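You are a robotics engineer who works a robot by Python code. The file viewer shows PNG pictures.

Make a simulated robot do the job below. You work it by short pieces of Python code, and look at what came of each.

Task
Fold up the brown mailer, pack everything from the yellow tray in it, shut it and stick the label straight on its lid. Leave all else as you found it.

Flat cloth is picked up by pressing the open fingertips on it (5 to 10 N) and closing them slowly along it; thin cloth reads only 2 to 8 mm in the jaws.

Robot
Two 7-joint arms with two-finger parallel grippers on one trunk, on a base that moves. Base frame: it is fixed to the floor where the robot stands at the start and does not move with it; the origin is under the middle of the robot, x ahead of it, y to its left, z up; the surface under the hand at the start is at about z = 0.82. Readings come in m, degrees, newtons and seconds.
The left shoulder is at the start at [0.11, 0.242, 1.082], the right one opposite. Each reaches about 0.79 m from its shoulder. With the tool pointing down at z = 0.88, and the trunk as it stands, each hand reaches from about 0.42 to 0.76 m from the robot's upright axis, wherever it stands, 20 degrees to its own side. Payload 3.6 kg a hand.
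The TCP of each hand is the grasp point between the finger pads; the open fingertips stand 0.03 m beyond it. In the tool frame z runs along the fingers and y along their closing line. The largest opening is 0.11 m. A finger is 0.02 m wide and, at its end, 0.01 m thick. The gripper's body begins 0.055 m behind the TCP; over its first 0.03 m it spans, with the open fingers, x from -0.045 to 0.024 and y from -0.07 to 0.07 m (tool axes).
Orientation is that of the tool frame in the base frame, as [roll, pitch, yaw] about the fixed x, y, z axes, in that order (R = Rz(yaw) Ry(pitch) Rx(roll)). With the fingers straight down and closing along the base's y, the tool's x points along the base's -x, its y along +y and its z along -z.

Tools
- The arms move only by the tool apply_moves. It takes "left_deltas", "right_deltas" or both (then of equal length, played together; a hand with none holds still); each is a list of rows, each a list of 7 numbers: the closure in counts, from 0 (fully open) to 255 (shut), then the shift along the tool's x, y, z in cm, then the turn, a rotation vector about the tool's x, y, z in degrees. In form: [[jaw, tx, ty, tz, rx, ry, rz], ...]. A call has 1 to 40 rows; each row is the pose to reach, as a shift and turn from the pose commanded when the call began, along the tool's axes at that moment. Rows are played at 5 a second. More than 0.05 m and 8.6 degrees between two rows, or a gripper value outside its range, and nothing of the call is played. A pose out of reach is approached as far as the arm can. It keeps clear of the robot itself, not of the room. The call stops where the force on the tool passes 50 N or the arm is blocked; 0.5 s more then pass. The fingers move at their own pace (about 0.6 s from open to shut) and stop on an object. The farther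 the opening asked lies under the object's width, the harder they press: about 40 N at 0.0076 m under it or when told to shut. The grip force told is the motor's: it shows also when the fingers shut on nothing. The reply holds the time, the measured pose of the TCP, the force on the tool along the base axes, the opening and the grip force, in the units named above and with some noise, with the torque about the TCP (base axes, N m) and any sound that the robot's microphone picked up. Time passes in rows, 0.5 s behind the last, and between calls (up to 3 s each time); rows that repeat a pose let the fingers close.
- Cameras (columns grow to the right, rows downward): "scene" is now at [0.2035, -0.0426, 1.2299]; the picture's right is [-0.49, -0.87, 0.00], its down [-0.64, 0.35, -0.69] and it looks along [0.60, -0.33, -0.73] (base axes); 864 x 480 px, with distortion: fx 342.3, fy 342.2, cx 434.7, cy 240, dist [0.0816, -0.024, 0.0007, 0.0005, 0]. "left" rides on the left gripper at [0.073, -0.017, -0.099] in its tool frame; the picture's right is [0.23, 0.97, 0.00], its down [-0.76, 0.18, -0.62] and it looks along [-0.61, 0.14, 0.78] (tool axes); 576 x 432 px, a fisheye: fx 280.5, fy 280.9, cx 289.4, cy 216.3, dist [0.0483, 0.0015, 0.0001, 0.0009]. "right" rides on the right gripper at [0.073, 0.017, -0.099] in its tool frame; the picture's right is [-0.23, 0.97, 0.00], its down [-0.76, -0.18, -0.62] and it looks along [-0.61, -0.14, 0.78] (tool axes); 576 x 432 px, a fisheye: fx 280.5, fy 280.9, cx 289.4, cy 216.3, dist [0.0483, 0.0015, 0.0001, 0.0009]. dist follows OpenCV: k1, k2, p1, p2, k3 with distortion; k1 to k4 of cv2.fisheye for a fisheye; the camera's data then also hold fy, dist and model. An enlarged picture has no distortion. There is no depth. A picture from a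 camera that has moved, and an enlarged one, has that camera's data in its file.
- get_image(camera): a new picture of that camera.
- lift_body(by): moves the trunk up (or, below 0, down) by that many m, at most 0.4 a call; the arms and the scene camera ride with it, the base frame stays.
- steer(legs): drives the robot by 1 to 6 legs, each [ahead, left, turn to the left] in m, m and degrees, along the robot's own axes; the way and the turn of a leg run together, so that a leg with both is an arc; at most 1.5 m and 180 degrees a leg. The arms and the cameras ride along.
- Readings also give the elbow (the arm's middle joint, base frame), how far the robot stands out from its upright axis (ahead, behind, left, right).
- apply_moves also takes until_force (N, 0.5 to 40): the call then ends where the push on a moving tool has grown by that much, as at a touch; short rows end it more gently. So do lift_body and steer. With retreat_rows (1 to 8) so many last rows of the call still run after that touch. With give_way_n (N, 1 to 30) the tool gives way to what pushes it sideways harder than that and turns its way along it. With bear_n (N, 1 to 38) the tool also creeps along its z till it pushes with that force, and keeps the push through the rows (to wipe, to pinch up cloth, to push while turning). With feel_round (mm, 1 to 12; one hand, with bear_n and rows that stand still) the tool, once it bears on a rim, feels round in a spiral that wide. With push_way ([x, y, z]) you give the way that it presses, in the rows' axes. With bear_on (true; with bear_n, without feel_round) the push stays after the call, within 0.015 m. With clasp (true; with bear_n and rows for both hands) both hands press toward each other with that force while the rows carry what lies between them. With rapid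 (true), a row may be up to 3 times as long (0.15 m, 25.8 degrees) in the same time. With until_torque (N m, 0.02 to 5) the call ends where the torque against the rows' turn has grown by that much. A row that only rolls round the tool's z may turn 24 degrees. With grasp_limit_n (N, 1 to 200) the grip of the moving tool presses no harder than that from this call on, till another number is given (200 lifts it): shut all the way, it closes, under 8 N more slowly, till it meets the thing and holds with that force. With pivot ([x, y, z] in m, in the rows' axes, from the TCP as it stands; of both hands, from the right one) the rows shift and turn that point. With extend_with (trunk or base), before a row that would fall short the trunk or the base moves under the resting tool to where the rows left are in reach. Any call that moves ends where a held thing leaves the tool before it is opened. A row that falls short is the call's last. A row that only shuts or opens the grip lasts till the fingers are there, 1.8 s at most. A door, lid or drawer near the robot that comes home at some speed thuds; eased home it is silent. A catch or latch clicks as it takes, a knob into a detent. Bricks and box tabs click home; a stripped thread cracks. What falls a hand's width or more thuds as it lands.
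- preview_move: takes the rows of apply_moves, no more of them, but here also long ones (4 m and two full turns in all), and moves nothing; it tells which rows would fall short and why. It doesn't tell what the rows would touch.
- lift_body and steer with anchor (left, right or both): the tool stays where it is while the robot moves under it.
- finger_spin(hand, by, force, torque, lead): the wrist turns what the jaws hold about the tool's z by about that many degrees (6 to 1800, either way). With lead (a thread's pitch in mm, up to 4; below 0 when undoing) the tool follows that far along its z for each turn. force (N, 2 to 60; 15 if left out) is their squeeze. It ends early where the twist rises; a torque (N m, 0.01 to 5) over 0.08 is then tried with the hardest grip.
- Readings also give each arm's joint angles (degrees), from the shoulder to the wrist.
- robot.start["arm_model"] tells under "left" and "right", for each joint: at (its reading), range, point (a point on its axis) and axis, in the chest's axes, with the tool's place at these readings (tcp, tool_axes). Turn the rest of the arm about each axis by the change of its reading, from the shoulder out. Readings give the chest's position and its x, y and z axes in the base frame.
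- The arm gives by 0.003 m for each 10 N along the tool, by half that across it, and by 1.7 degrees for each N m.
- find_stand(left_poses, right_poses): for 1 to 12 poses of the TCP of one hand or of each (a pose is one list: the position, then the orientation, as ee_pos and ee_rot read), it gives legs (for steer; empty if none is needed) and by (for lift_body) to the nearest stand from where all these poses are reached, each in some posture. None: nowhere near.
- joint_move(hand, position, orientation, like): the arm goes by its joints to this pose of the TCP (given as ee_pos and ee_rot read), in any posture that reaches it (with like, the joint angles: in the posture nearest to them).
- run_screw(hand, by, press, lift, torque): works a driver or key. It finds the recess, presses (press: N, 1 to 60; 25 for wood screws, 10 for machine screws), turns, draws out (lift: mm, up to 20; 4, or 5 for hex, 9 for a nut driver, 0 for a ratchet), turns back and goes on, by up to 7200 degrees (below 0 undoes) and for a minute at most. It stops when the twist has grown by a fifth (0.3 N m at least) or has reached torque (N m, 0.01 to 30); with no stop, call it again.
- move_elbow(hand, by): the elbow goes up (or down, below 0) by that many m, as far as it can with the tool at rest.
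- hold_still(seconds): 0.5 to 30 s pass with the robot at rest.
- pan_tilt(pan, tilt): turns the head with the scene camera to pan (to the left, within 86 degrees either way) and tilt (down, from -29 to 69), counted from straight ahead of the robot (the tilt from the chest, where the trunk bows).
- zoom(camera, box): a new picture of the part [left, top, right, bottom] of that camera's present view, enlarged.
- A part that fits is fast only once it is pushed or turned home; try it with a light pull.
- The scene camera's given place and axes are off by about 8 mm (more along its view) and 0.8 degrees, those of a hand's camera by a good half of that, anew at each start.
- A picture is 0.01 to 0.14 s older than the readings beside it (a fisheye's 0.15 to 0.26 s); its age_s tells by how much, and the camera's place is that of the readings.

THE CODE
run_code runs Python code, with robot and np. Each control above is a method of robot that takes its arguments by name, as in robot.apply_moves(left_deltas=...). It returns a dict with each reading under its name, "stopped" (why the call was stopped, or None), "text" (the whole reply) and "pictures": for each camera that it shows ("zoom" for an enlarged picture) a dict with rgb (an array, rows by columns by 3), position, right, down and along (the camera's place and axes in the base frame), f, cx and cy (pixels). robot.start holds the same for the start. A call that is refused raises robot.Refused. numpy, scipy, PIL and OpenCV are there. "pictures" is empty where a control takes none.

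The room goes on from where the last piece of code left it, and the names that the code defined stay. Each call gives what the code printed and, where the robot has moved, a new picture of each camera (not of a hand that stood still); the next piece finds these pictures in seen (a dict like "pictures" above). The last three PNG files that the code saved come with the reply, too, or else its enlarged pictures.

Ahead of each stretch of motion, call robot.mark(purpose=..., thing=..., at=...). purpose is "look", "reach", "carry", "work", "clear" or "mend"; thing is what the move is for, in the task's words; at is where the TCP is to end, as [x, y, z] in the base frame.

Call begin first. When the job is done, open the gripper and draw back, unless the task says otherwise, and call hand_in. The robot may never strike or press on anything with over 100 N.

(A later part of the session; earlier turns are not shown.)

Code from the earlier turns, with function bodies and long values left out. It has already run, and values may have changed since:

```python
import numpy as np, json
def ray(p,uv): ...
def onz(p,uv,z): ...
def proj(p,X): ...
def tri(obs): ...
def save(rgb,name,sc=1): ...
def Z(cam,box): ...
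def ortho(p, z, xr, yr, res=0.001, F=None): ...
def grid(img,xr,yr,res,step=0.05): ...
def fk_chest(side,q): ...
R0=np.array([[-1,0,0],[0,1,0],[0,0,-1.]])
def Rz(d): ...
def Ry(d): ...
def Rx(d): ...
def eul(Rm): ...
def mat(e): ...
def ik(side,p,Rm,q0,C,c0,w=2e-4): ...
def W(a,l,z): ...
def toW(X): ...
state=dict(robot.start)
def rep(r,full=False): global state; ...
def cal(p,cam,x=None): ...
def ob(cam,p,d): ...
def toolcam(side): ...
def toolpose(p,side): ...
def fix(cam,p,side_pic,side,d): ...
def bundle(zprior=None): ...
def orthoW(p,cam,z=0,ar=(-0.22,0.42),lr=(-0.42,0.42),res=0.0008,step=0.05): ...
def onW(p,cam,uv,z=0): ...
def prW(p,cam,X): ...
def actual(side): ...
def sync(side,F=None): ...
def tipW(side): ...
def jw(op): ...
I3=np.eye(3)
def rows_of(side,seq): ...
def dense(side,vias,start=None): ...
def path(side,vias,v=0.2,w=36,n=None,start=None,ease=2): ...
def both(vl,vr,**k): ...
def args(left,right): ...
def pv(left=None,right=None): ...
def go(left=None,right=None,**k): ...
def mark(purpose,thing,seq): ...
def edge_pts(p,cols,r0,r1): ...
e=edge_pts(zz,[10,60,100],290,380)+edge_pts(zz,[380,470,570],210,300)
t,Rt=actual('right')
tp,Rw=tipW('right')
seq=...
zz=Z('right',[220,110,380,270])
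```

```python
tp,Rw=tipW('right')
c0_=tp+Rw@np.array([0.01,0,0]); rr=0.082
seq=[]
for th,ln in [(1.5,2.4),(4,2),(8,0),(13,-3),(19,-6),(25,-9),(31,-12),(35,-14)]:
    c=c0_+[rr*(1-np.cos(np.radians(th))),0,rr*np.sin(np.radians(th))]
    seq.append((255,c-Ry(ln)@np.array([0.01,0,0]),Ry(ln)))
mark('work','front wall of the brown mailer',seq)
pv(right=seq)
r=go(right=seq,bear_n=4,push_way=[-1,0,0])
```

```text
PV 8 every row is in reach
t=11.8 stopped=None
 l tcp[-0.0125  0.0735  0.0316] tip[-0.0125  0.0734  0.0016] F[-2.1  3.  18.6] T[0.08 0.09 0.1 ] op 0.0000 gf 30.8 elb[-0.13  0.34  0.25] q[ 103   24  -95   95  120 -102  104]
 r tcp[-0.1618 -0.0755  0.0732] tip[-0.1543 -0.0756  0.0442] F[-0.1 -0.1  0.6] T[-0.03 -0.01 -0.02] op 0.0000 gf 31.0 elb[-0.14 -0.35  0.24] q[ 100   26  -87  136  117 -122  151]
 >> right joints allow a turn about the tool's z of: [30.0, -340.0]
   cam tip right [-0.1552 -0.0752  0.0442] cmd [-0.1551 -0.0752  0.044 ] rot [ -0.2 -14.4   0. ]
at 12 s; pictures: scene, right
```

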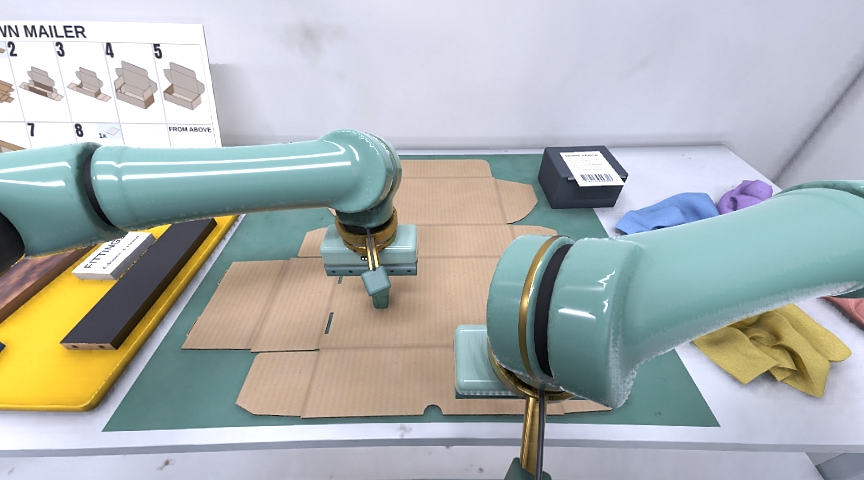

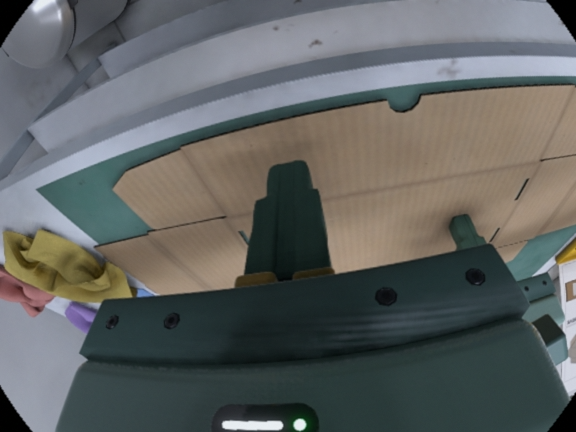

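```python
P4=dict(seen)
a=Z('right',[90,90,270,270])
b=Z('scene',[280,370,480,440])
print(onW(P4['right'],'right',[[181,148],[388,101],[226,217],[542,161]]))
save(orthoW(P4['right'],'right',ar=(-0.22,0.05),lr=(-0.3,0.25),res=0.0005),'c.png')
save(a['rgb'],'a.png');save(b['rgb'],'b.png')
```

```text
[[-0.1617 -0.1478  0.    ]
 [-0.163  -0.0107  0.    ]
 [-0.0818 -0.1473  0.    ]
 [-0.0826  0.1515  0.    ]]
at 12 s; pictures: c.png, a.png, b.png
```

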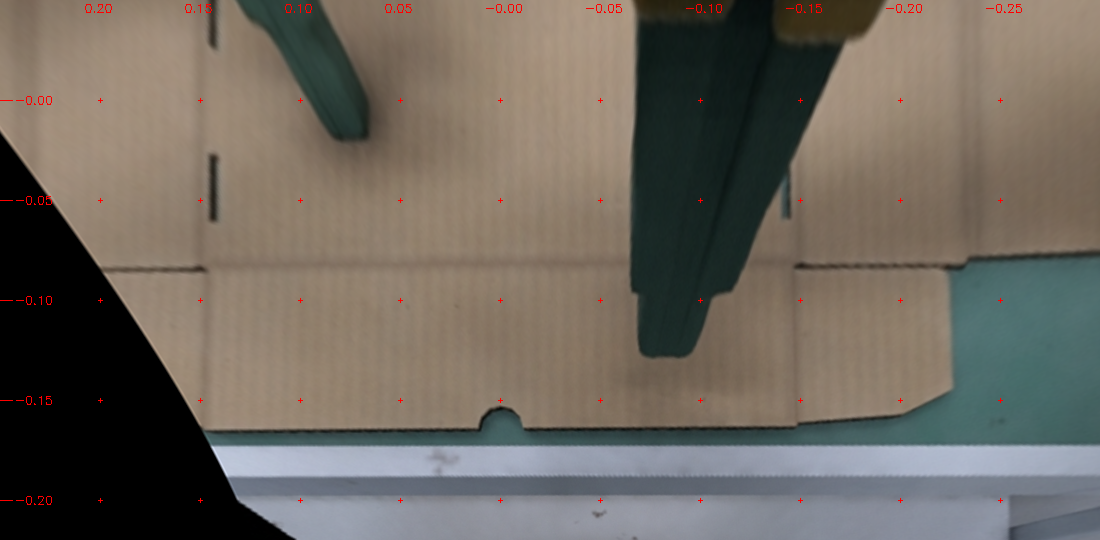

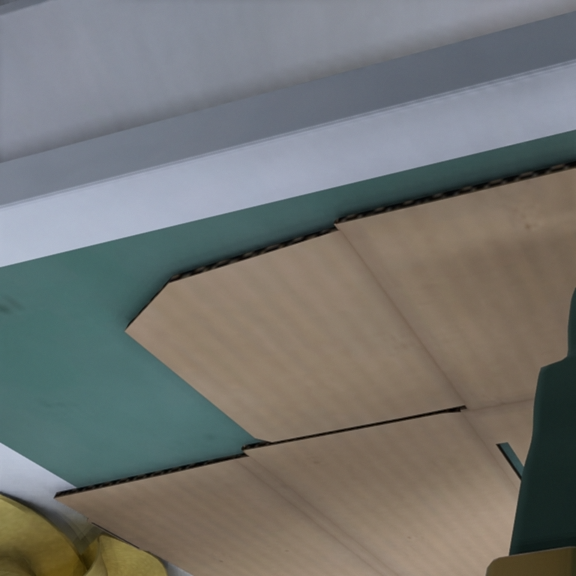

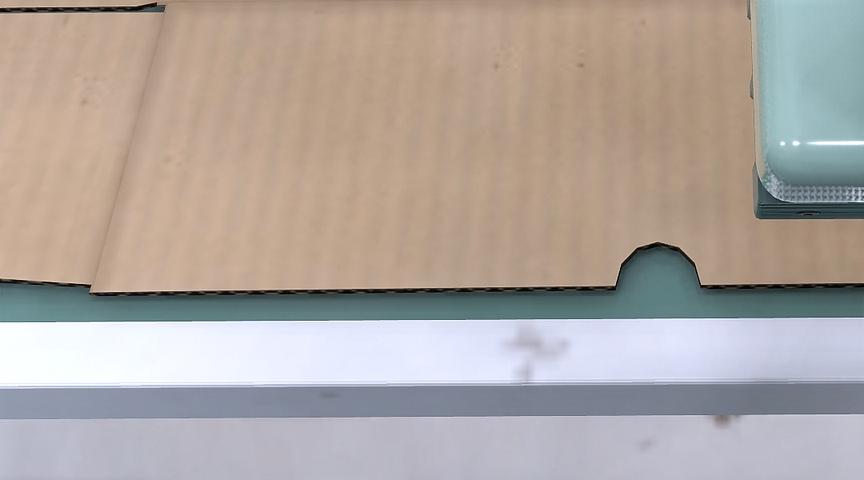

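```python
c1=Z('right',[365,70,445,150]); c2=Z('right',[500,120,576,200])
c3=Z('left',[440,60,576,200])
save(c1['rgb'],'a.png');save(c2['rgb'],'b.png');save(c3['rgb'],'c.png')
```

```text
at 12 s; pictures: a.png, b.png, c.png
```

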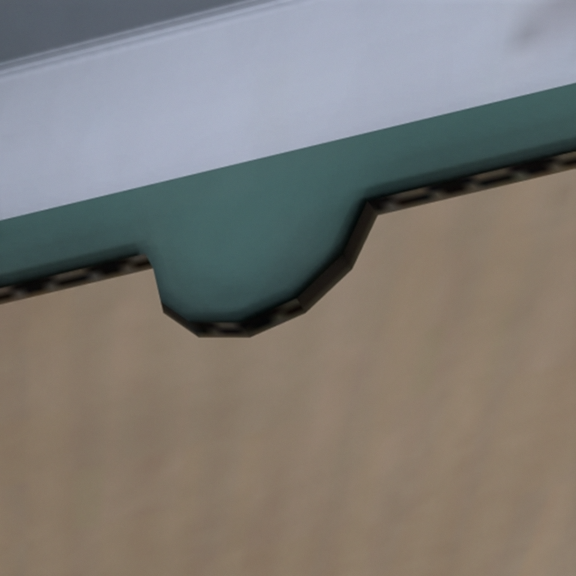

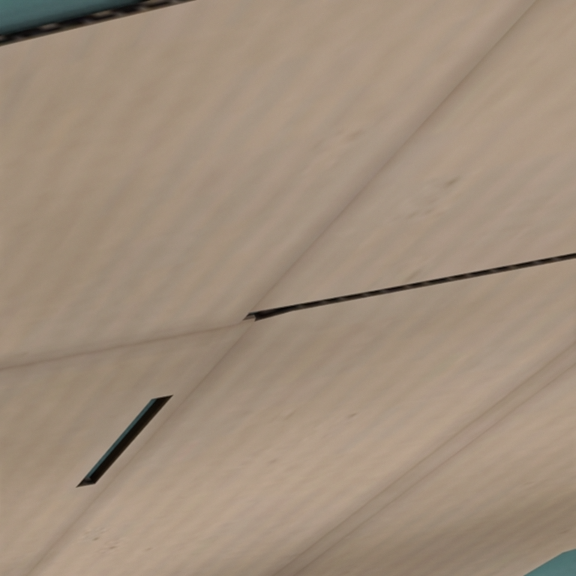

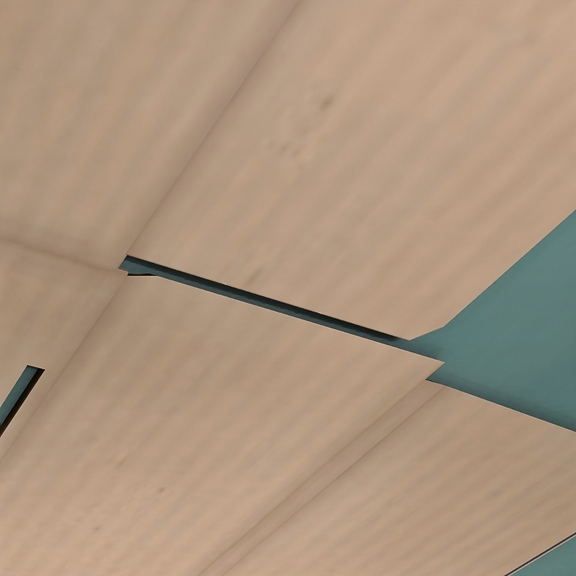

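```python
def triW(obs):
    X,e=tri([(cal(p,c),uv) for p,c,uv in obs]); return toW(X),np.round(e,4)
print(triW([(b,'scene',[702,284]),(c1,'right',[153,265])]))
print(triW([(b,'scene',[614,285]),(c1,'right',[379,213])]))
print(triW([(b,'scene',[165,2]),(c2,'right',[243,320]),(c3,'left',[119,269])]))
print(triW([(c2,'right',[172,395]),(c3,'left',[45,370])]))
print(triW([(c2,'right',[153,399]),(c3,'left',[28,365])]))
print(onW(c1,'right',[[153,265],[379,213]]),onW(c1,'right',[[153,252],[366,200]],-0.002))
print(toW(toolpose(P4['left'],'left')[0]))
```

```text
(array([-0.1655, -0.0125,  0.0039]), array([0.0005, 0.0005]))
(array([-0.1653,  0.0099,  0.0034]), array([0.0003, 0.0003]))
(array([-0.0835,  0.1455,  0.001 ]), array([0.0005, 0.0007, 0.0002]))
(array([-0.0612,  0.1444,  0.001 ]), array([0.0003, 0.0003]))
(array([-0.0615,  0.1398,  0.0014]), array([0.0004, 0.0004]))
[[-0.1635 -0.011   0.    ]
 [-0.1635  0.0117  0.    ]] [[-0.1637 -0.0104 -0.002 ]
 [-0.164   0.011  -0.002 ]]
[-0.0128  0.0736  0.0324]
at 12 s; pictures: none, as the robot has not moved
```

```python
sync('left',state['left_wrist_force']); tp,Rw=tipW('left')
seq=[(255,tp,Rw)]*3
mark('mend','brown mailer',seq)
r=go(left=seq,bear_n=28,bear_on=True)
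sync('right'); print(tipW('right')[0])
seq=path('right',[(255,(-0.178,-0.055,0.022),Ry(-5)),(255,(-0.179,-0.05,0.0),Ry(0))],v=0.08)
mark('mend','front wall of the brown mailer',seq)
r=go(right=seq)
zz=Z('right',[220,110,380,270])
```

```text
t=12.6 stopped=None
 l tcp[-0.0126  0.0734  0.0315] tip[-0.0125  0.0733  0.0015] F[-0.   2.8 27.4] T[0.09 0.06 0.  ] op 0.0000 gf 31.1 elb[-0.13  0.34  0.25] q[ 103   24  -95   95  119 -102  104]
 r tcp[-0.1618 -0.0755  0.0727] tip[-0.1544 -0.0756  0.0436] F[ 0.9 -0.7 -0.2] T[0.   0.05 0.05] op 0.0000 gf 30.9 elb[-0.14 -0.36  0.24] q[ 100   26  -87  136  116 -122  150]
 >> left joints allow a turn about the tool's z of: [300.0, -100.0]
   cam tip left [-0.0127  0.0735  0.0024] cmd [-0.0127  0.0731 -0.0059] rot [-0.1 -0.3  0. ]
[-0.1551 -0.0752  0.0437]
t=15.0 stopped=None
 l tcp[-0.0126  0.0734  0.0315] tip[-0.0125  0.0734  0.0015] F[-1.1  3.1 27.2] T[0.13 0.06 0.02] op 0.0000 gf 31.1 elb[-0.13  0.34  0.25] q[ 103   24  -95   95  119 -102  104]
 r tcp[-0.1776 -0.0505  0.0298] tip[-0.1773 -0.0505 -0.0002] F[ 0.5 -0.2 -0.1] T[-0.03 -0.01  0.  ] op 0.0000 gf 31.2 elb[-0.14 -0.34  0.2 ] q[  91   22  -86  127  119 -118  144]
 >> right joints allow a turn about the tool's z of: [40.0, -340.0]
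   cam tip right [-0.1771 -0.0501 -0.001 ] cmd [-0.179 -0.05   0.   ] rot [ 0.1 -0.5 -0.2]
at 15 s; pictures: scene, right, 077_zoom.png
```

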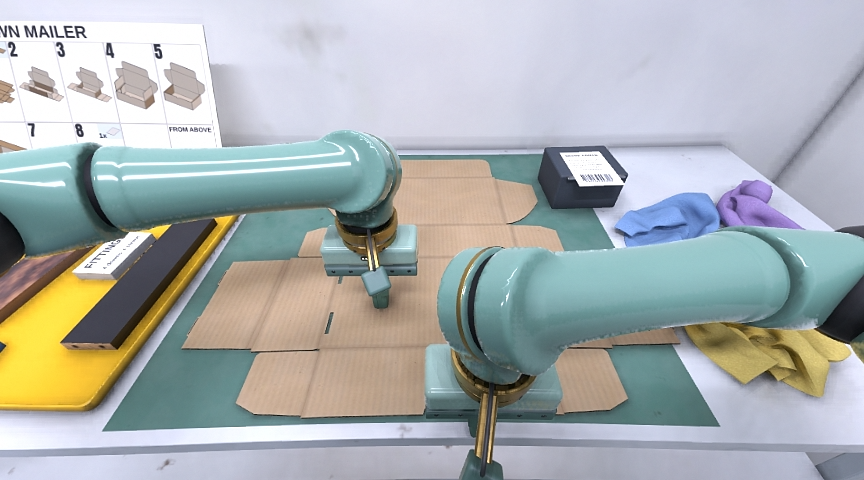

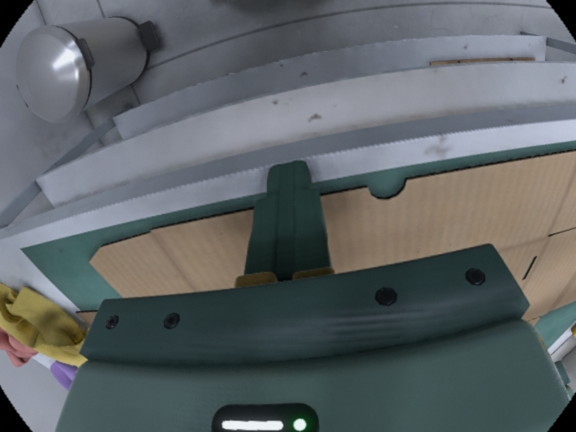

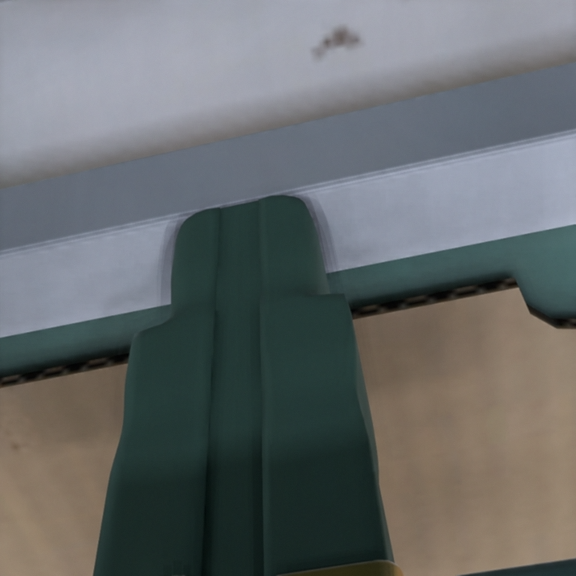

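```python
sync('right'); tp,Rw=tipW('right'); print(tp)
gap=-0.1650-(tp[0]+0.01); print(gap)
c0_=tp+[0.01+gap+0.001,0,0.002]; rr=0.082
off=np.array([0.01,0,0.002])
seq=[(255,tp+[(gap+0.001)*k,0,0],Rw) for k in(0.6,1,1)]
for th,ln in [(1,-0.5),(2.5,-1),(5,-2),(8,-4),(11.5,-6),(15,-8),(19,-10),(23,-12),(27,-14),(31,-15),(34,-15)]:
    c=c0_+[rr*(1-np.cos(np.radians(th))),0,rr*np.sin(np.radians(th))]
    seq.append((255,c-Ry(ln)@off,Ry(ln)))
mark('work','front wall of the brown mailer',seq)
pv(right=seq)
r=go(right=seq,bear_n=7,push_way=[-1,0,0])
```

```text
[-0.1771 -0.0501 -0.001 ]
0.0020837522584920554
PV 14 every row is in reach
t=18.1 stopped=None
 l tcp[-0.0117  0.0724  0.0318] tip[-0.0116  0.0723  0.0018] F[ 0.2  3.  27. ] T[0.11 0.08 0.08] op 0.0000 gf 30.9 elb[-0.13  0.34  0.25] q[ 103   24  -95   95  119 -102  104]
 r tcp[-0.1501 -0.0515  0.0741] tip[-0.1424 -0.0516  0.0451] F[ 0.  -0.3 -0.9] T[0.   0.   0.01] op 0.0000 gf 31.1 elb[-0.13 -0.33  0.25] q[ 101   21  -88  131  116 -121  150]
 >> right joints allow a turn about the tool's z of: [30.0, -340.0]
   cam tip right [-0.1427 -0.0505  0.0448] cmd [-0.1427 -0.0505  0.0451] rot [ -0.3 -14.9   0.2]
at 18 s; pictures: scene, right
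```

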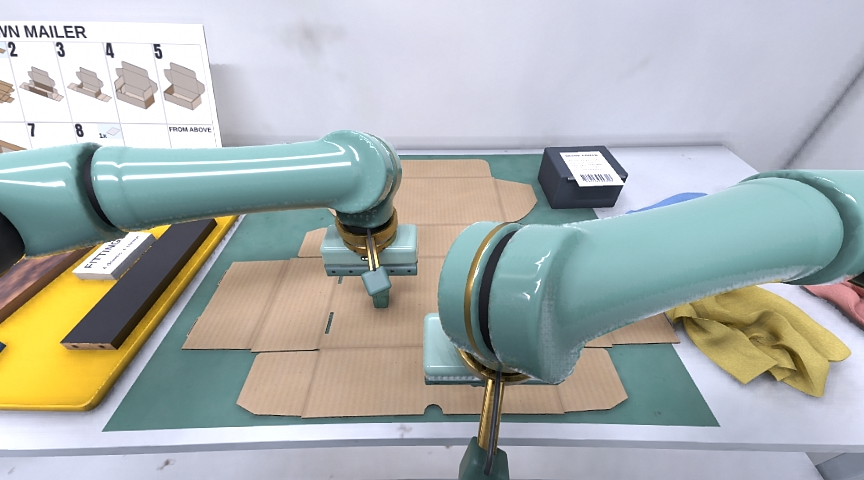

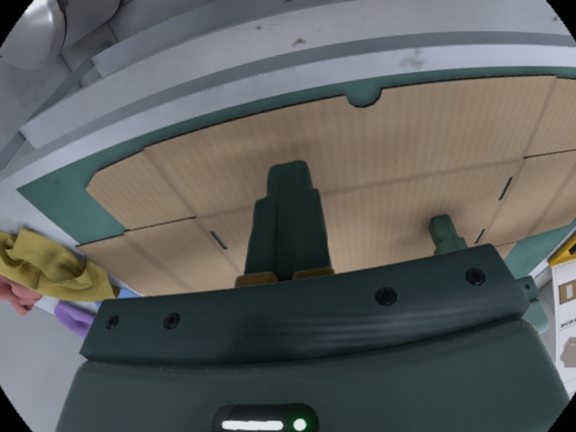

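```python
P5=dict(seen)
b=Z('scene',[280,370,480,440]); c1=Z('right',[325,60,405,140]); c2=Z('right',[480,120,560,200])
save(c1['rgb'],'a.png');save(b['rgb'],'b.png');save(c2['rgb'],'c.png')
print(r['text'])
```

```text
time: 18.1
left_ee_pos: [0.58, -0.173, 0.8528]
left_ee_rot: [-179.8, 0.3, 161.0]
left_wrist_force: [1.2, 2.8, 27.0]
left_still pressing with: 28
left_ft_torque: [0.13, 0.04, 0.08]
left_opening: 0.0
left_gripper_force: 30.9
left_joint angles: [102.6, 23.7, -94.7, 95.1, 119.2, -101.8, 103.7]
left_elbow: [0.556, 0.1147, 1.0674]
right_ee_pos: [0.4087, -0.2448, 0.8951]
right_ee_rot: [-179.7, 14.9, 161.2]
right_wrist_force: [-0.1, -0.3, -0.9]
right_ft_torque: [0.0, 0.0, 0.01]
right_opening: 0.0
right_gripper_force: 31.1
right_joint angles: [101.1, 21.3, -87.7, 131.3, 115.9, -121.1, 149.7]
right_elbow: [0.3377, -0.5158, 1.0681]
right joints allow a turn about the tool's z of: [30.0, -340.0]
trunk travel left (down, up): [-0.2, 0.563]
robot x, y, heading: [0.0584, -0.0701, -19.3]
stands out: [0.578, 0.322, 0.403, 0.389]
chest position: [0.1439, -0.0999, 1.0876]
chest axes: [[0.9134, -0.3214, -0.2497], [0.3319, 0.9433, -0.0001], [0.2356, -0.0828, 0.9683]]
head pan, tilt: [0.0, 42.9]
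at 18 s; pictures: a.png, b.png, c.png
```

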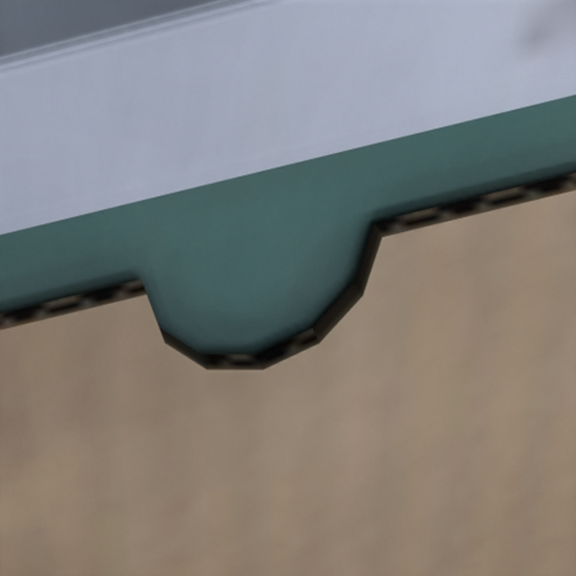

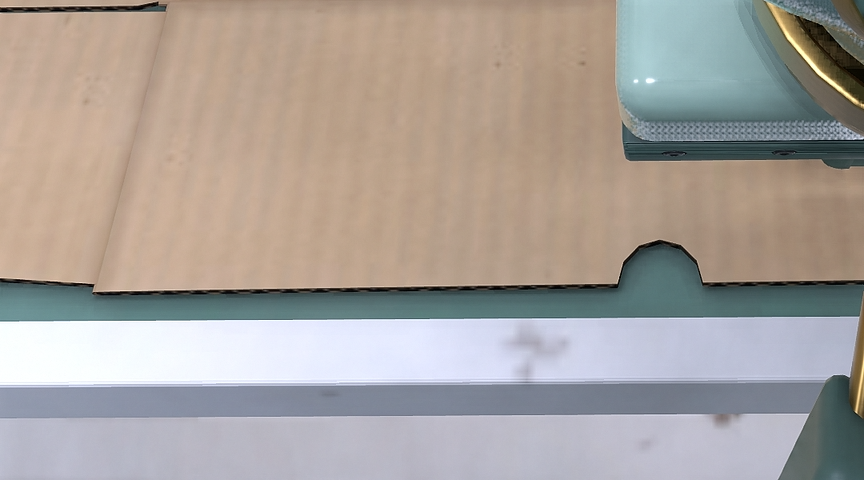

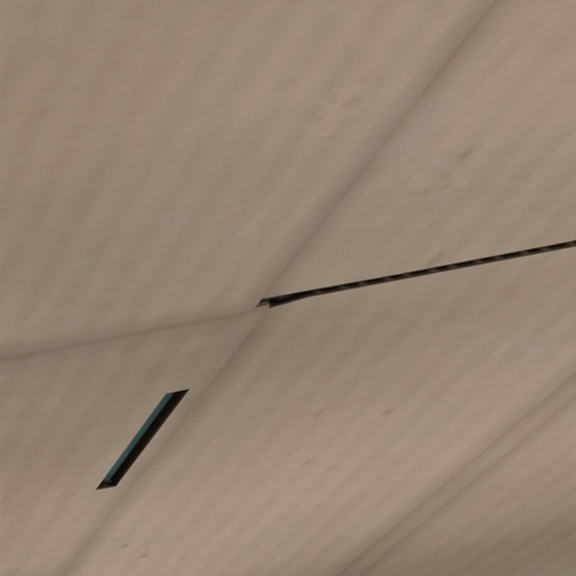

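```python
print(triW([(b,'scene',[704,282]),(c1,'right',[147,292])]))
print(triW([(b,'scene',[617,283]),(c1,'right',[382,236])]))
print(triW([(b,'scene',[167,2]),(c2,'right',[257,306])]))
print(onW(b,'scene',[[93,291],[617,283],[704,282],[860,280]],0.0035))
print(onW(b,'scene',[[5,321],[860,317],[5,386],[860,381]],-0.001))
print(onW(b,'scene',[[5,386],[860,381]],-0.002))
```

```text
(array([-0.1687, -0.0138,  0.0159]), array([0.001, 0.001]))
(array([-0.1663,  0.0079,  0.0107]), array([0.0015, 0.0015]))
(array([-0.0841,  0.1426,  0.0046]), array([0.0014, 0.0014]))
[[-0.1663  0.1429  0.0035]
 [-0.1649  0.009   0.0035]
 [-0.1647 -0.0133  0.0035]
 [-0.1644 -0.0533  0.0035]]
[[-0.1718  0.165  -0.001 ]
 [-0.1717 -0.053  -0.001 ]
 [-0.187   0.1601 -0.001 ]
 [-0.1866 -0.0515 -0.001 ]]
[[-0.1867  0.1605 -0.002 ]
 [-0.1863 -0.0516 -0.002 ]]
at 18 s; pictures: none, as the robot has not moved
```

```python
sync('left',state['left_wrist_force']); tp,Rw=tipW('left'); print(tp)
st0=tp+[0,0,0.0035]
seq=[(255,st0,Rw)]+path('left',[(255,st0+[-0.044,0.012,0],Rw)],v=0.04,start=(255,st0,Rw))
mark('carry','brown mailer',seq)
r=go(left=seq,bear_n=16,bear_on=True)
```

```text
[-0.0127  0.0715 -0.0049]
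t=20.4 stopped=None
 l tcp[-0.0559  0.0848  0.0318] tip[-0.0557  0.0846  0.0018] F[ 5.8 -0.2 16.7] T[ 0.   -0.09 -0.02] op 0.0000 gf 30.9 elb[-0.13  0.36  0.26] q[ 104   28  -96  107  118 -100  110]
 r tcp[-0.149  -0.0511  0.0725] tip[-0.1413 -0.0512  0.0435] F[-0.6  0.4  0.7] T[ 0.01 -0.01  0.02] op 0.0000 gf 31.1 elb[-0.13 -0.33  0.24] q[ 101   21  -88  131  116 -121  150]
 >> left joints allow a turn about the tool's z of: [310.0, -90.0]
   cam tip left [-0.0548  0.0831  0.0033] cmd [-0.0556  0.0831 -0.0017] rot [-0.4 -0.4  0.1]
at 20 s; pictures: scene, left
```

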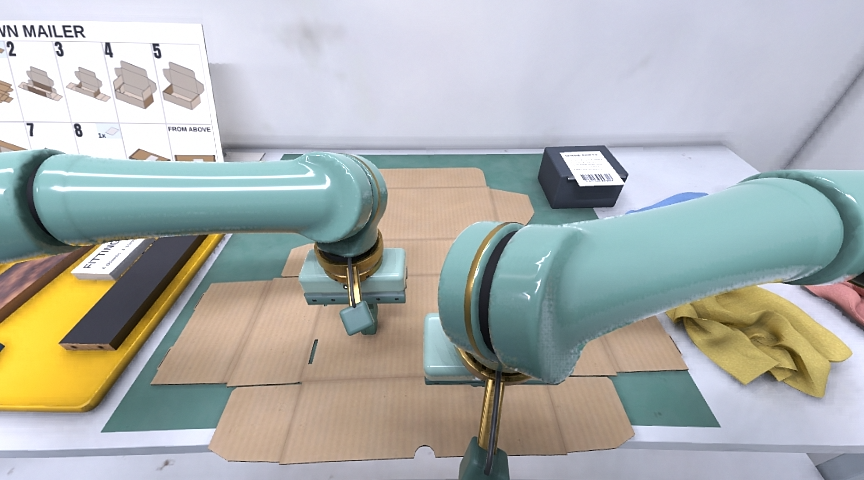

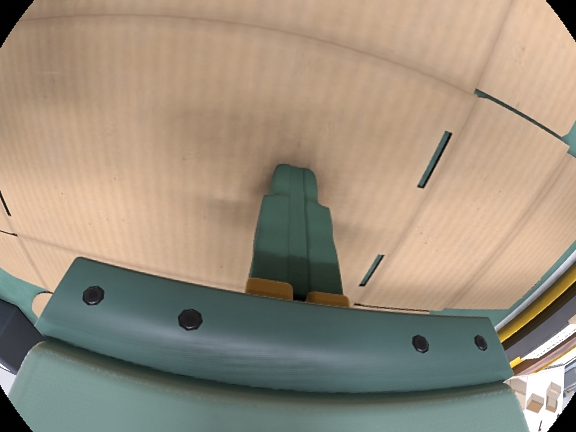

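```python
P6={c:robot.get_image(camera=c)['pictures'][c] for c in('scene','left','right')}
save(orthoW(P6['scene'],'scene',z=0.001,ar=(-0.25,0.38),lr=(-0.4,0.42)),'a.png')
save(orthoW(P6['right'],'right',z=0.001,ar=(-0.25,0.05),lr=(-0.35,0.25),res=0.0005),'b.png')
save(orthoW(P6['left'],'left',z=0.001,ar=(-0.18,0.1),lr=(-0.2,0.35),res=0.0005),'c.png')
```

```text
at 20 s; pictures: a.png, b.png, c.png
```

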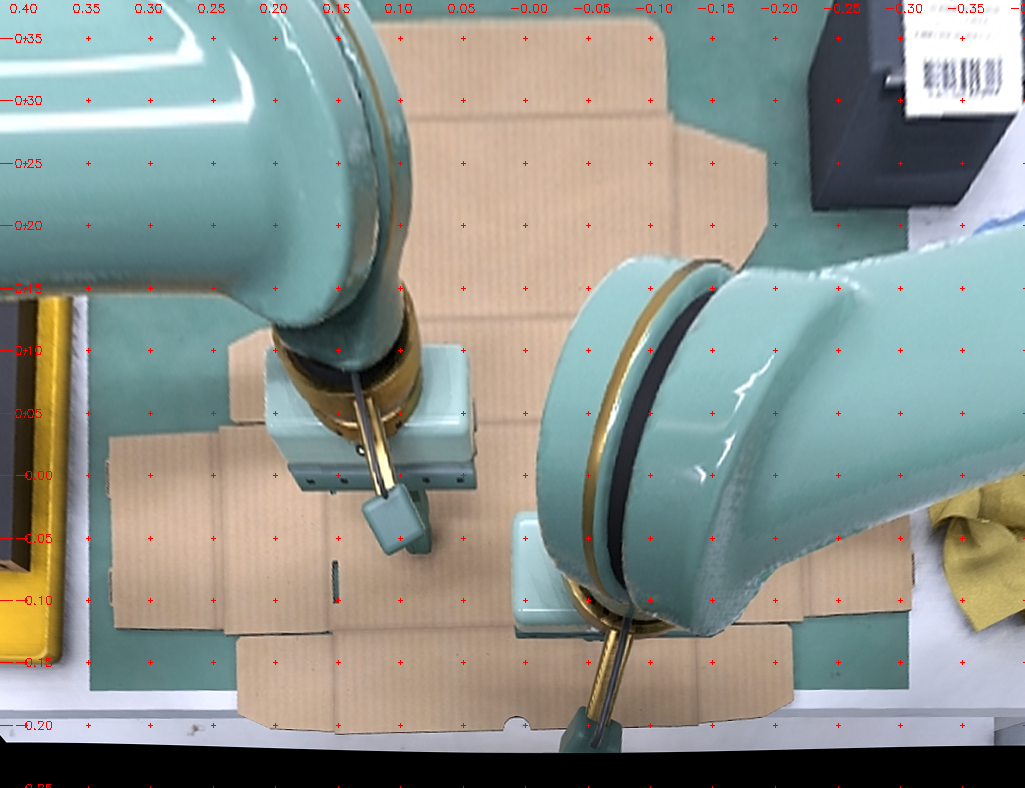

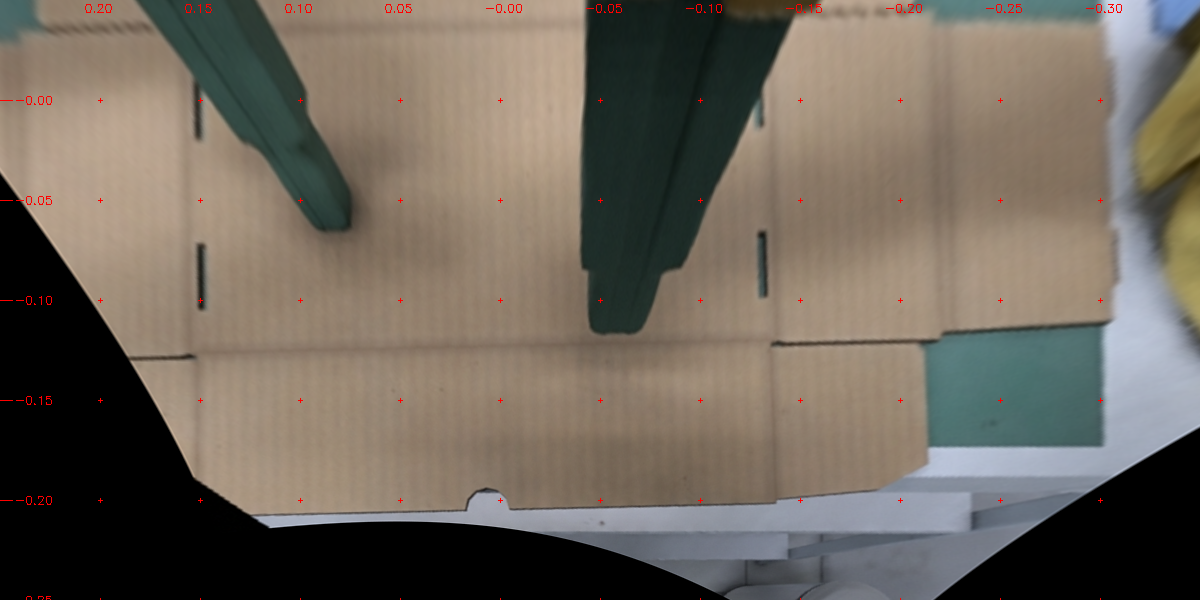

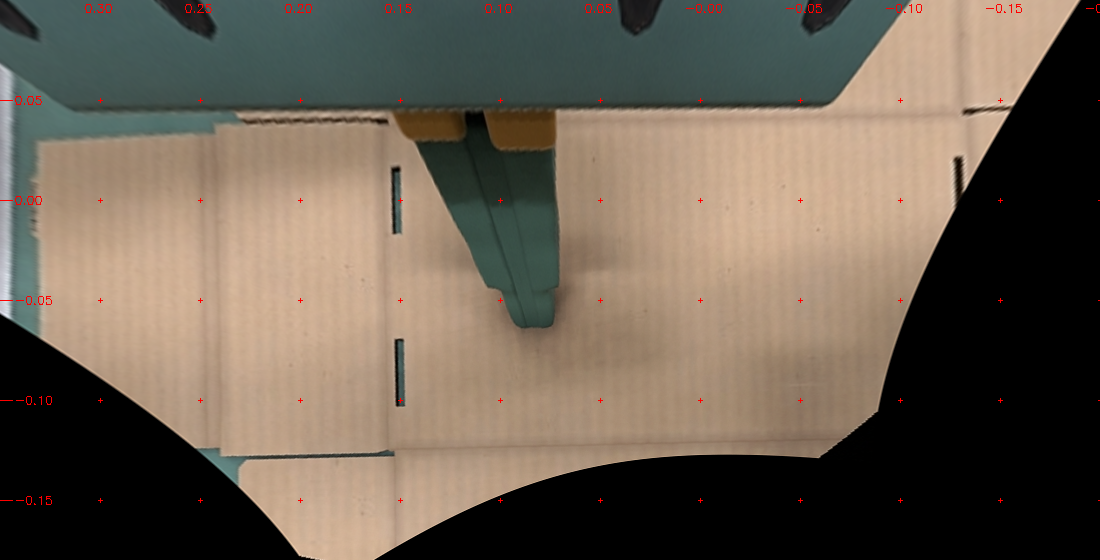

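```python
BX=dict(a=-0.0405,l=0.0105,psi=1.3)
def B(a,l,z): return np.array([BX['a'],BX['l'],0.001])+Rz(BX['psi'])@np.array([a,l,z])
def toB(p): return (np.array(p)-[BX['a'],BX['l'],0.001])@Rz(BX['psi'])
def RB(Rm=I3): return Rz(BX['psi'])@Rm
sync('right')
seq=path('right',[(255,B(-0.172,-0.055,0.025),RB(Ry(-12))),(255,B(-0.181,-0.055,0.005),RB(Ry(-12))),(255,B(-0.176,-0.055,-0.021),RB(Ry(-12)))],v=0.1)
pv(right=seq)
mark('reach','front wall of the brown mailer',seq)
r=go(right=seq)
```

```text
PV 8 right hand would fall short: row 3, 4, 5, 6, 7, 8 (row 3: the arm would meet the robot's body; short by 0.004 m and 0.0 degrees; the last pose is in reach with the trunk moved by 0.05 m; with extend_with the robot looks for a place from which the rows are in reach)
t=22.0 stopped=None
 l tcp[-0.056   0.0848  0.0318] tip[-0.0558  0.0846  0.0018] F[ 6.6 -0.8 16.8] T[-0.04 -0.06  0.03] op 0.0000 gf 31.1 elb[-0.14  0.36  0.25] q[ 104   28  -96  107  118 -100  110]
 r tcp[-0.1867 -0.0488  0.0708] tip[-0.1797 -0.0487  0.0416] F[0.3 0.5 0.4] T[0.01 0.01 0.01] op 0.0000 gf 31.0 elb[-0.13 -0.32  0.26] q[ 103   19  -90  136  117 -119  156]
 >> right hand out of reach, approached as far as the arm can: row 3 (row 3: the arm would meet the robot's body; short by 0.004 m and 0.0 degrees) | right joints allow a turn about the tool's z of: [20.0, -350.0]
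   cam tip right [-0.1796 -0.0483  0.04  ] cmd [-0.1796 -0.0484  0.0399] rot [ -0.  -13.4   0.7]
at 22 s; pictures: scene, right
```

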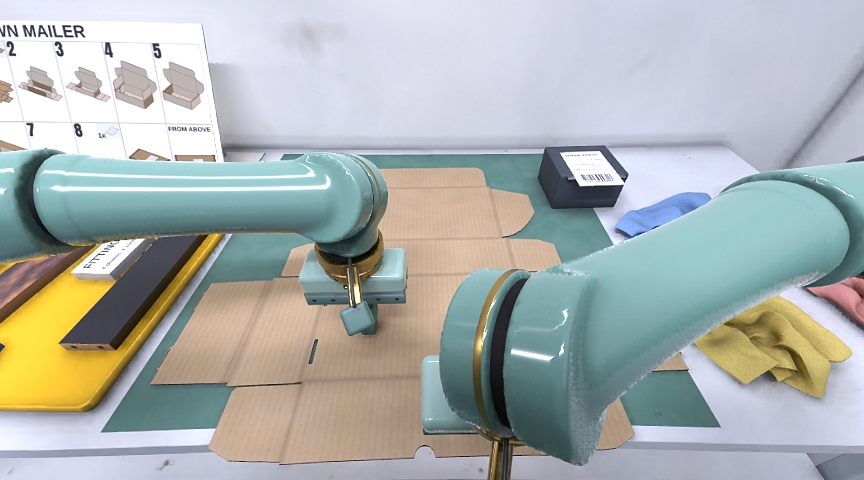

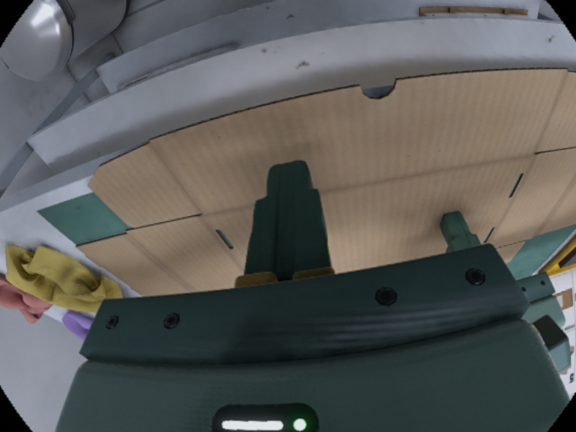

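```python
def pvq(left=None,right=None):
    return robot.preview_move(**args(left,right))['text']
sync('right')
for name,j,Rm,dl in [('vert',255,Ry(0),-0.055),('lean6',255,Ry(-6),-0.055),('lean6 r',255,Ry(-6),-0.11),('yaw30',255,Ry(-10)@Rz(30),-0.055),('yaw30 r',255,Ry(-10)@Rz(30),-0.11),('yaw90',255,Ry(-12)@Rz(90),-0.055),('yaw90 r',255,Ry(-12)@Rz(90),-0.11)]:
    seq=path('right',[(j,B(-0.181,dl,0.03),RB(Rm)),(j,B(-0.176,dl,-0.021),RB(Rm))],v=0.1)
    print(name,len(seq),pvq(right=seq))
for dl in(-0.055,-0.09):
  for ln in (-18,-25,-32):
    Rm=Ry(ln)@Rz(90); off=Rm@np.array([0,-0.055,0])
    seq=path('right',[(0,B(-0.172,dl,0.03)+RB()@off,RB(Rm)),(0,B(-0.168,dl,-0.015)+RB()@off,RB(Rm))],v=0.1)
    print('open',dl,ln,off,len(seq),pvq(right=seq))
```

```text
vert 7 right hand would fall short: row 1, 2, 3, 4, 5, 6, 7 (row 1: the arm would meet the robot's body; short by 0.004 m and 1.0 degrees; the last pose is in reach with the trunk moved by 0.05 m; with extend_with the robot looks for a place from which the rows are in reach)
lean6 7 right hand would fall short: row 1, 2, 3, 4, 5, 6, 7 (row 1: the arm would meet the robot's body; short by 0.004 m and 1.0 degrees; the last pose is in reach with the trunk moved by 0.05 m; with extend_with the robot looks for a place from which the rows are in reach)
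lean6 r 8 right hand would fall short: row 2, 3, 4, 5, 6, 7, 8 (row 2: the arm would meet the robot's body; short by 0.018 m and 1.0 degrees; another posture of the arm reaches the last pose; with extend_with the robot looks for a place from which the rows are in reach)
yaw30 9 right hand would fall short: row 1, 2, 3, 4, 5, 6, 7, 8, 9 (row 1: the arm would meet the robot's body; short by 0.003 m and 2.0 degrees; the last pose is in reach with the trunk moved by 0.05 m; with extend_with the robot looks for a place from which the rows are in reach)
yaw30 r 10 right hand would fall short: row 2, 3, 4, 5, 6, 7, 8, 9, 10 (row 2: the arm would meet the robot's body; short by 0.016 m and 5.0 degrees; the last pose is in reach with the trunk moved by 0.05 m; with extend_with the robot looks for a place from which the rows are in reach)
yaw90 18 right hand would fall short: row 2, 3, 4, 5, 6, 7, 8, 9, 10, 11, 12, 13, 14, 15, 16, 17, 18 (row 2: the arm would meet the robot's body; short by 0.006 m and 6.0 degrees; another posture of the arm reaches the last pose; with extend_with the robot looks for a place from which the rows are in reach)
yaw90 r 18 right hand would fall short: row 2, 3, 4, 5, 6, 7, 8, 9, 10, 11, 12, 13, 14, 15, 16, 17, 18 (row 2: the arm would meet the robot's body; short by 0.008 m and 6.0 degrees; the last pose is in reach with the trunk moved by 0.05 m; with extend_with the robot looks for a place from which the rows are in reach)
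open -0.055 -18 [ 0.0523 -0.      0.017 ] 17 every row is in reach
open -0.055 -25 [ 0.0498 -0.      0.0232] 17 every row is in reach
open -0.055 -32 [ 0.0466 -0.      0.0291] 18 right hand would fall short: row 3, 4, 5, 6, 7, 8, 9, 10, 11, 12, 13, 14, 15, 16, 17, 18 (row 3: the arm would meet the robot's body; short by 0.002 m and 3.0 degrees; another posture of the arm reaches the last pose; with extend_with the robot looks for a place from which the rows are in reach)
open -0.09 -18 [ 0.0523 -0.      0.017 ] 17 every row is in reach
open -0.09 -25 [ 0.0498 -0.      0.0232] 17 right hand would fall short: row 13, 14 (row 13: joint 4 at its end (1 is at the shoulder); short by 0.002 m and 7.0 degrees; another posture of the arm reaches the last pose; with extend_with the robot looks for a place from which the rows are in reach)
open -0.09 -32 [ 0.0466 -0.      0.0291] 18 right hand would fall short: row 10, 11, 12, 13, 14, 15, 16, 17, 18 (row 10: joint 4 at its end (1 is at the shoulder); short by 0.002 m and 3.0 degrees; the last pose is in reach with the trunk moved by 0.05 m; with extend_with the robot looks for a place from which the rows are in reach)
at 22 s; pictures: scene
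```

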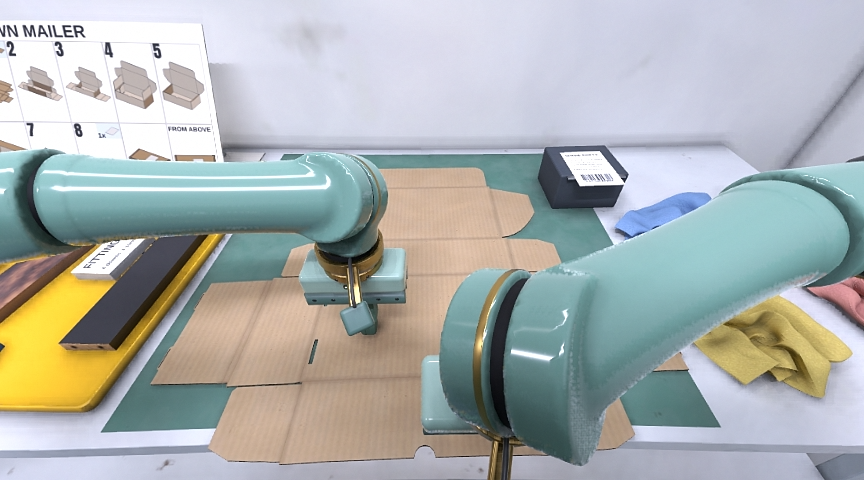

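```python
_go=go
def go(left=None,right=None,check=True,**k):
    if check:
        t=pvq(left,right)
        if 'every row is in reach' not in t: raise RuntimeError(t)
    return _go(left,right,**k)
def padpose(pt,Rm,y,j):   # pose of tip centre so that the pad edge at tool-y offset y is at box point pt
    return (j,B(*pt)-RB(Rm)@np.array([0,y,0]),RB(Rm))
Rm=Ry(-22)@Rz(90)
seq=path('right',[padpose((-0.173,-0.06,0.022),Ry(-18)@Rz(85),-0.055,0),padpose((-0.172,-0.06,0.0),Rm,-0.055,0),padpose((-0.165,-0.06,-0.015),Rm,-0.055,0)],v=0.1,w=40)
for j,p,Rw in seq:
    op=0.11*(1-j/255)/2
    print(round(j),toB(p+Rw@[0,-op,0]),toB(p+Rw@[0,op,0]))
mark('reach','front wall of the brown mailer',seq)
r=go(right=seq)
```

```text
249 [-0.1445 -0.0568  0.039 ] [-0.1446 -0.0542  0.039 ]
231 [-0.1556 -0.0603  0.039 ] [-0.1569 -0.0502  0.0386]
208 [-0.1678 -0.0648  0.0389] [-0.1729 -0.0451  0.0373]
184 [-0.1769 -0.0688  0.0386] [-0.1885 -0.0407  0.0351]
160 [-0.1832 -0.072   0.0381] [-0.2034 -0.0371  0.032 ]
137 [-0.1869 -0.0742  0.0373] [-0.2177 -0.0347  0.0279]
113 [-0.1883 -0.0752  0.0361] [-0.2311 -0.0335  0.023 ]
90 [-0.1877 -0.0749  0.0344] [-0.2435 -0.0339  0.0172]
66 [-0.1854 -0.0731  0.0322] [-0.2547 -0.0359  0.0106]
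42 [-0.1817 -0.0697  0.0293] [-0.2644 -0.0396  0.0032]
19 [-0.1771 -0.0649  0.0256] [-0.2723 -0.045  -0.005 ]
0 [-0.1731 -0.0596  0.0193] [-0.2769 -0.0523 -0.0164]
0 [-0.1723 -0.0604  0.0027] [-0.2746 -0.0593 -0.0377]
0 [-0.1676 -0.06   -0.0108] [-0.2696 -0.06   -0.052 ]
0 [-0.165 -0.06  -0.015] [-0.267  -0.06   -0.0562]
Traceback (most recent call last):
  File "code34", line 16, in <module>
    r=go(right=seq)
  File "code34", line 6, in go
    if 'every row is in reach' not in t: raise RuntimeError(t)
                                         ^^^^^^^^^^^^^^^^^^^^^
RuntimeError: right hand would fall short: row 1, 2, 3, 4, 5, 6, 7, 8, 9, 10, 11, 12, 13, 14, 15 (row 1: the arm would meet the robot's body; short by 0.004 m and 2.0 degrees; the last pose is in reach with the trunk moved by 0.15 m; with extend_with the robot looks for a place from which the rows are in reach)
at 22 s; pictures: scene
```

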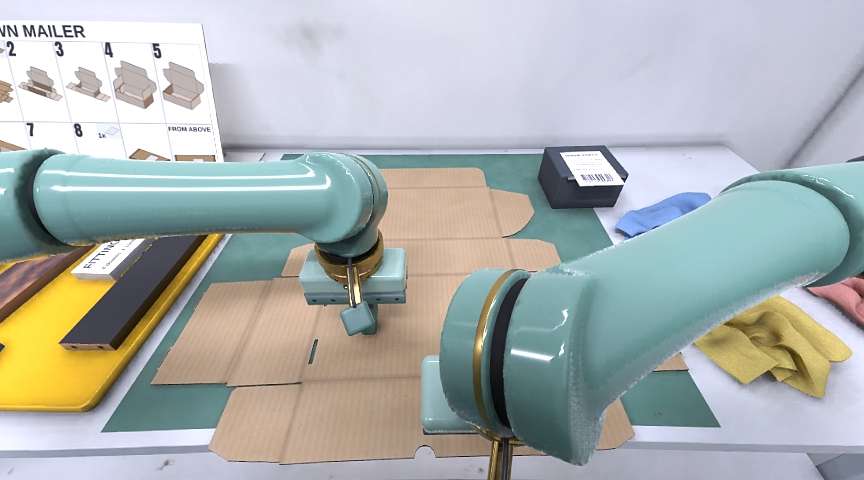

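```python
seq=path('right',[padpose((-0.173,-0.06,0.022),Ry(-18)@Rz(85),0.055,0),padpose((-0.172,-0.06,0.0),Rm,0.055,0),padpose((-0.165,-0.06,-0.015),Rm,0.055,0)],v=0.1,w=40)
for j,p,Rw in seq:
    op=0.11*(1-j/255)/2
    print(round(j),toB(p+Rw@[0,-op,0]),toB(p+Rw@[0,op,0]))
mark('reach','front wall of the brown mailer',seq)
r=go(right=seq)
```

```text
249 [-0.1395 -0.0575  0.0391] [-0.1395 -0.055   0.039 ]
232 [-0.1363 -0.0628  0.0392] [-0.1375 -0.0529  0.0388]
209 [-0.1314 -0.0693  0.0398] [-0.1363 -0.0501  0.0383]
186 [-0.1255 -0.075   0.0407] [-0.1366 -0.0474  0.0374]
163 [-0.1189 -0.0795  0.042 ] [-0.1383 -0.0452  0.0361]
139 [-0.1118 -0.0828  0.0435] [-0.1413 -0.0437  0.0346]
116 [-0.1042 -0.0847  0.0453] [-0.1454 -0.0431  0.0327]
93 [-0.0965 -0.0849  0.0473] [-0.1503 -0.0437  0.0307]
70 [-0.0888 -0.0836  0.0494] [-0.1558 -0.0456  0.0286]
47 [-0.0815 -0.0806  0.0516] [-0.1616 -0.0488  0.0264]
24 [-0.0748 -0.076   0.0538] [-0.1673 -0.0536  0.0242]
1 [-0.0689 -0.0698  0.0558] [-0.1729 -0.0598  0.0221]
0 [-0.0698 -0.0608  0.0432] [-0.1722 -0.0596  0.0029]
0 [-0.0658 -0.06    0.0302] [-0.1678 -0.06   -0.011 ]
0 [-0.063  -0.06    0.0262] [-0.165 -0.06  -0.015]
t=25.4 stopped=None
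 l tcp[-0.0562  0.0848  0.0318] tip[-0.0559  0.0846  0.0018] F[ 6.1 -1.3 14.1] T[-0.02 -0.07  0.02] op 0.0000 gf 31.3 elb[-0.14  0.36  0.25] q[ 104   28  -96  107  118 -100  110]
 r tcp[-0.1651 -0.054   0.0358] tip[-0.1539 -0.0536  0.008 ] F[-0.8  0.2 -0.7] T[0.03 0.01 0.03] op 0.1100 gf 0.0 elb[-0.14 -0.33  0.17] q[  87   20  -87  137  107 -137   71]
 >> right joints allow a turn about the tool's z of: [100.0, -250.0]
   cam tip right [-0.154  -0.054   0.0074] cmd [-0.1531 -0.0521  0.0066] rot [-16.9 -17.7  89.9]
at 25 s; pictures: scene, right
```

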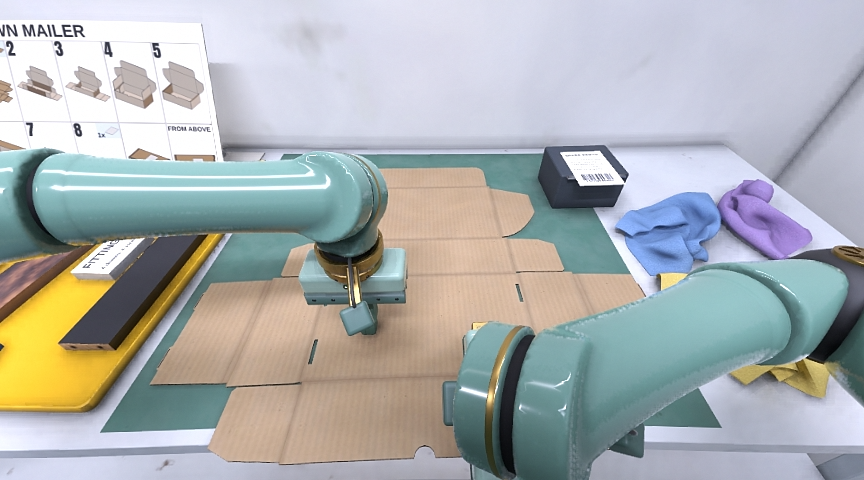

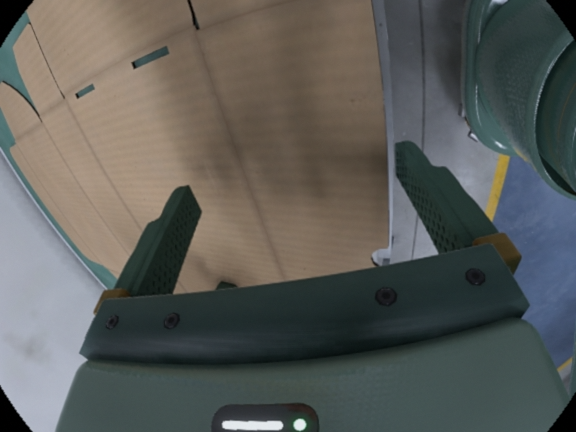

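```python
sync('right'); tp,Rw=tipW('right'); print(toB(tp+Rw@[0,0.055,0]))
def fw_pose(th,ln,s,l,intf=0.0):
    Rm=Ry(ln)@Rz(90); c=np.array([-0.083-0.0825*np.cos(np.radians(th))+intf,l,0.0825*np.sin(np.radians(th))])
    return padpose(c+Rm@np.array([0,0,-s]),Rm,0.055,0)
seq=[fw_pose(0,-22,0.016,-0.061,-0.002),fw_pose(0,-22,0.016,-0.061,0.0005)]+[fw_pose(th,-22,0.016,-0.061,0.0005) for th in(3,8,15,23,31,39,46,50)]
mark('work','front wall of the brown mailer',seq)
pw=(Rw@R0).T@np.array([1,0,0.])
r=go(right=seq+[seq[-1]],bear_n=3,push_way=pw.tolist())
```

```text
[-0.166  -0.0617 -0.0141]
t=27.8 stopped=None
 l tcp[-0.0563  0.0848  0.0318] tip[-0.056   0.0846  0.0018] F[ 5.4  0.2 17.6] T[-0.01 -0.08  0.02] op 0.0000 gf 31.0 elb[-0.14  0.36  0.25] q[ 104   28  -96  107  118 -100  110]
 r tcp[-0.1429 -0.052   0.0972] tip[-0.1316 -0.0517  0.0694] F[-1.9 -0.  -3. ] T[-0.01 -0.03  0.02] op 0.1100 gf 0.6 elb[-0.13 -0.33  0.23] q[  98   21  -82  134  119 -134   67]
 >> right joints allow a turn about the tool's z of: [120.0, -250.0]
   cam tip right [-0.1319 -0.0519  0.0694] cmd [-0.1318 -0.0519  0.0702] rot [-16.8 -17.7  90.1]
at 28 s; pictures: scene, right
```

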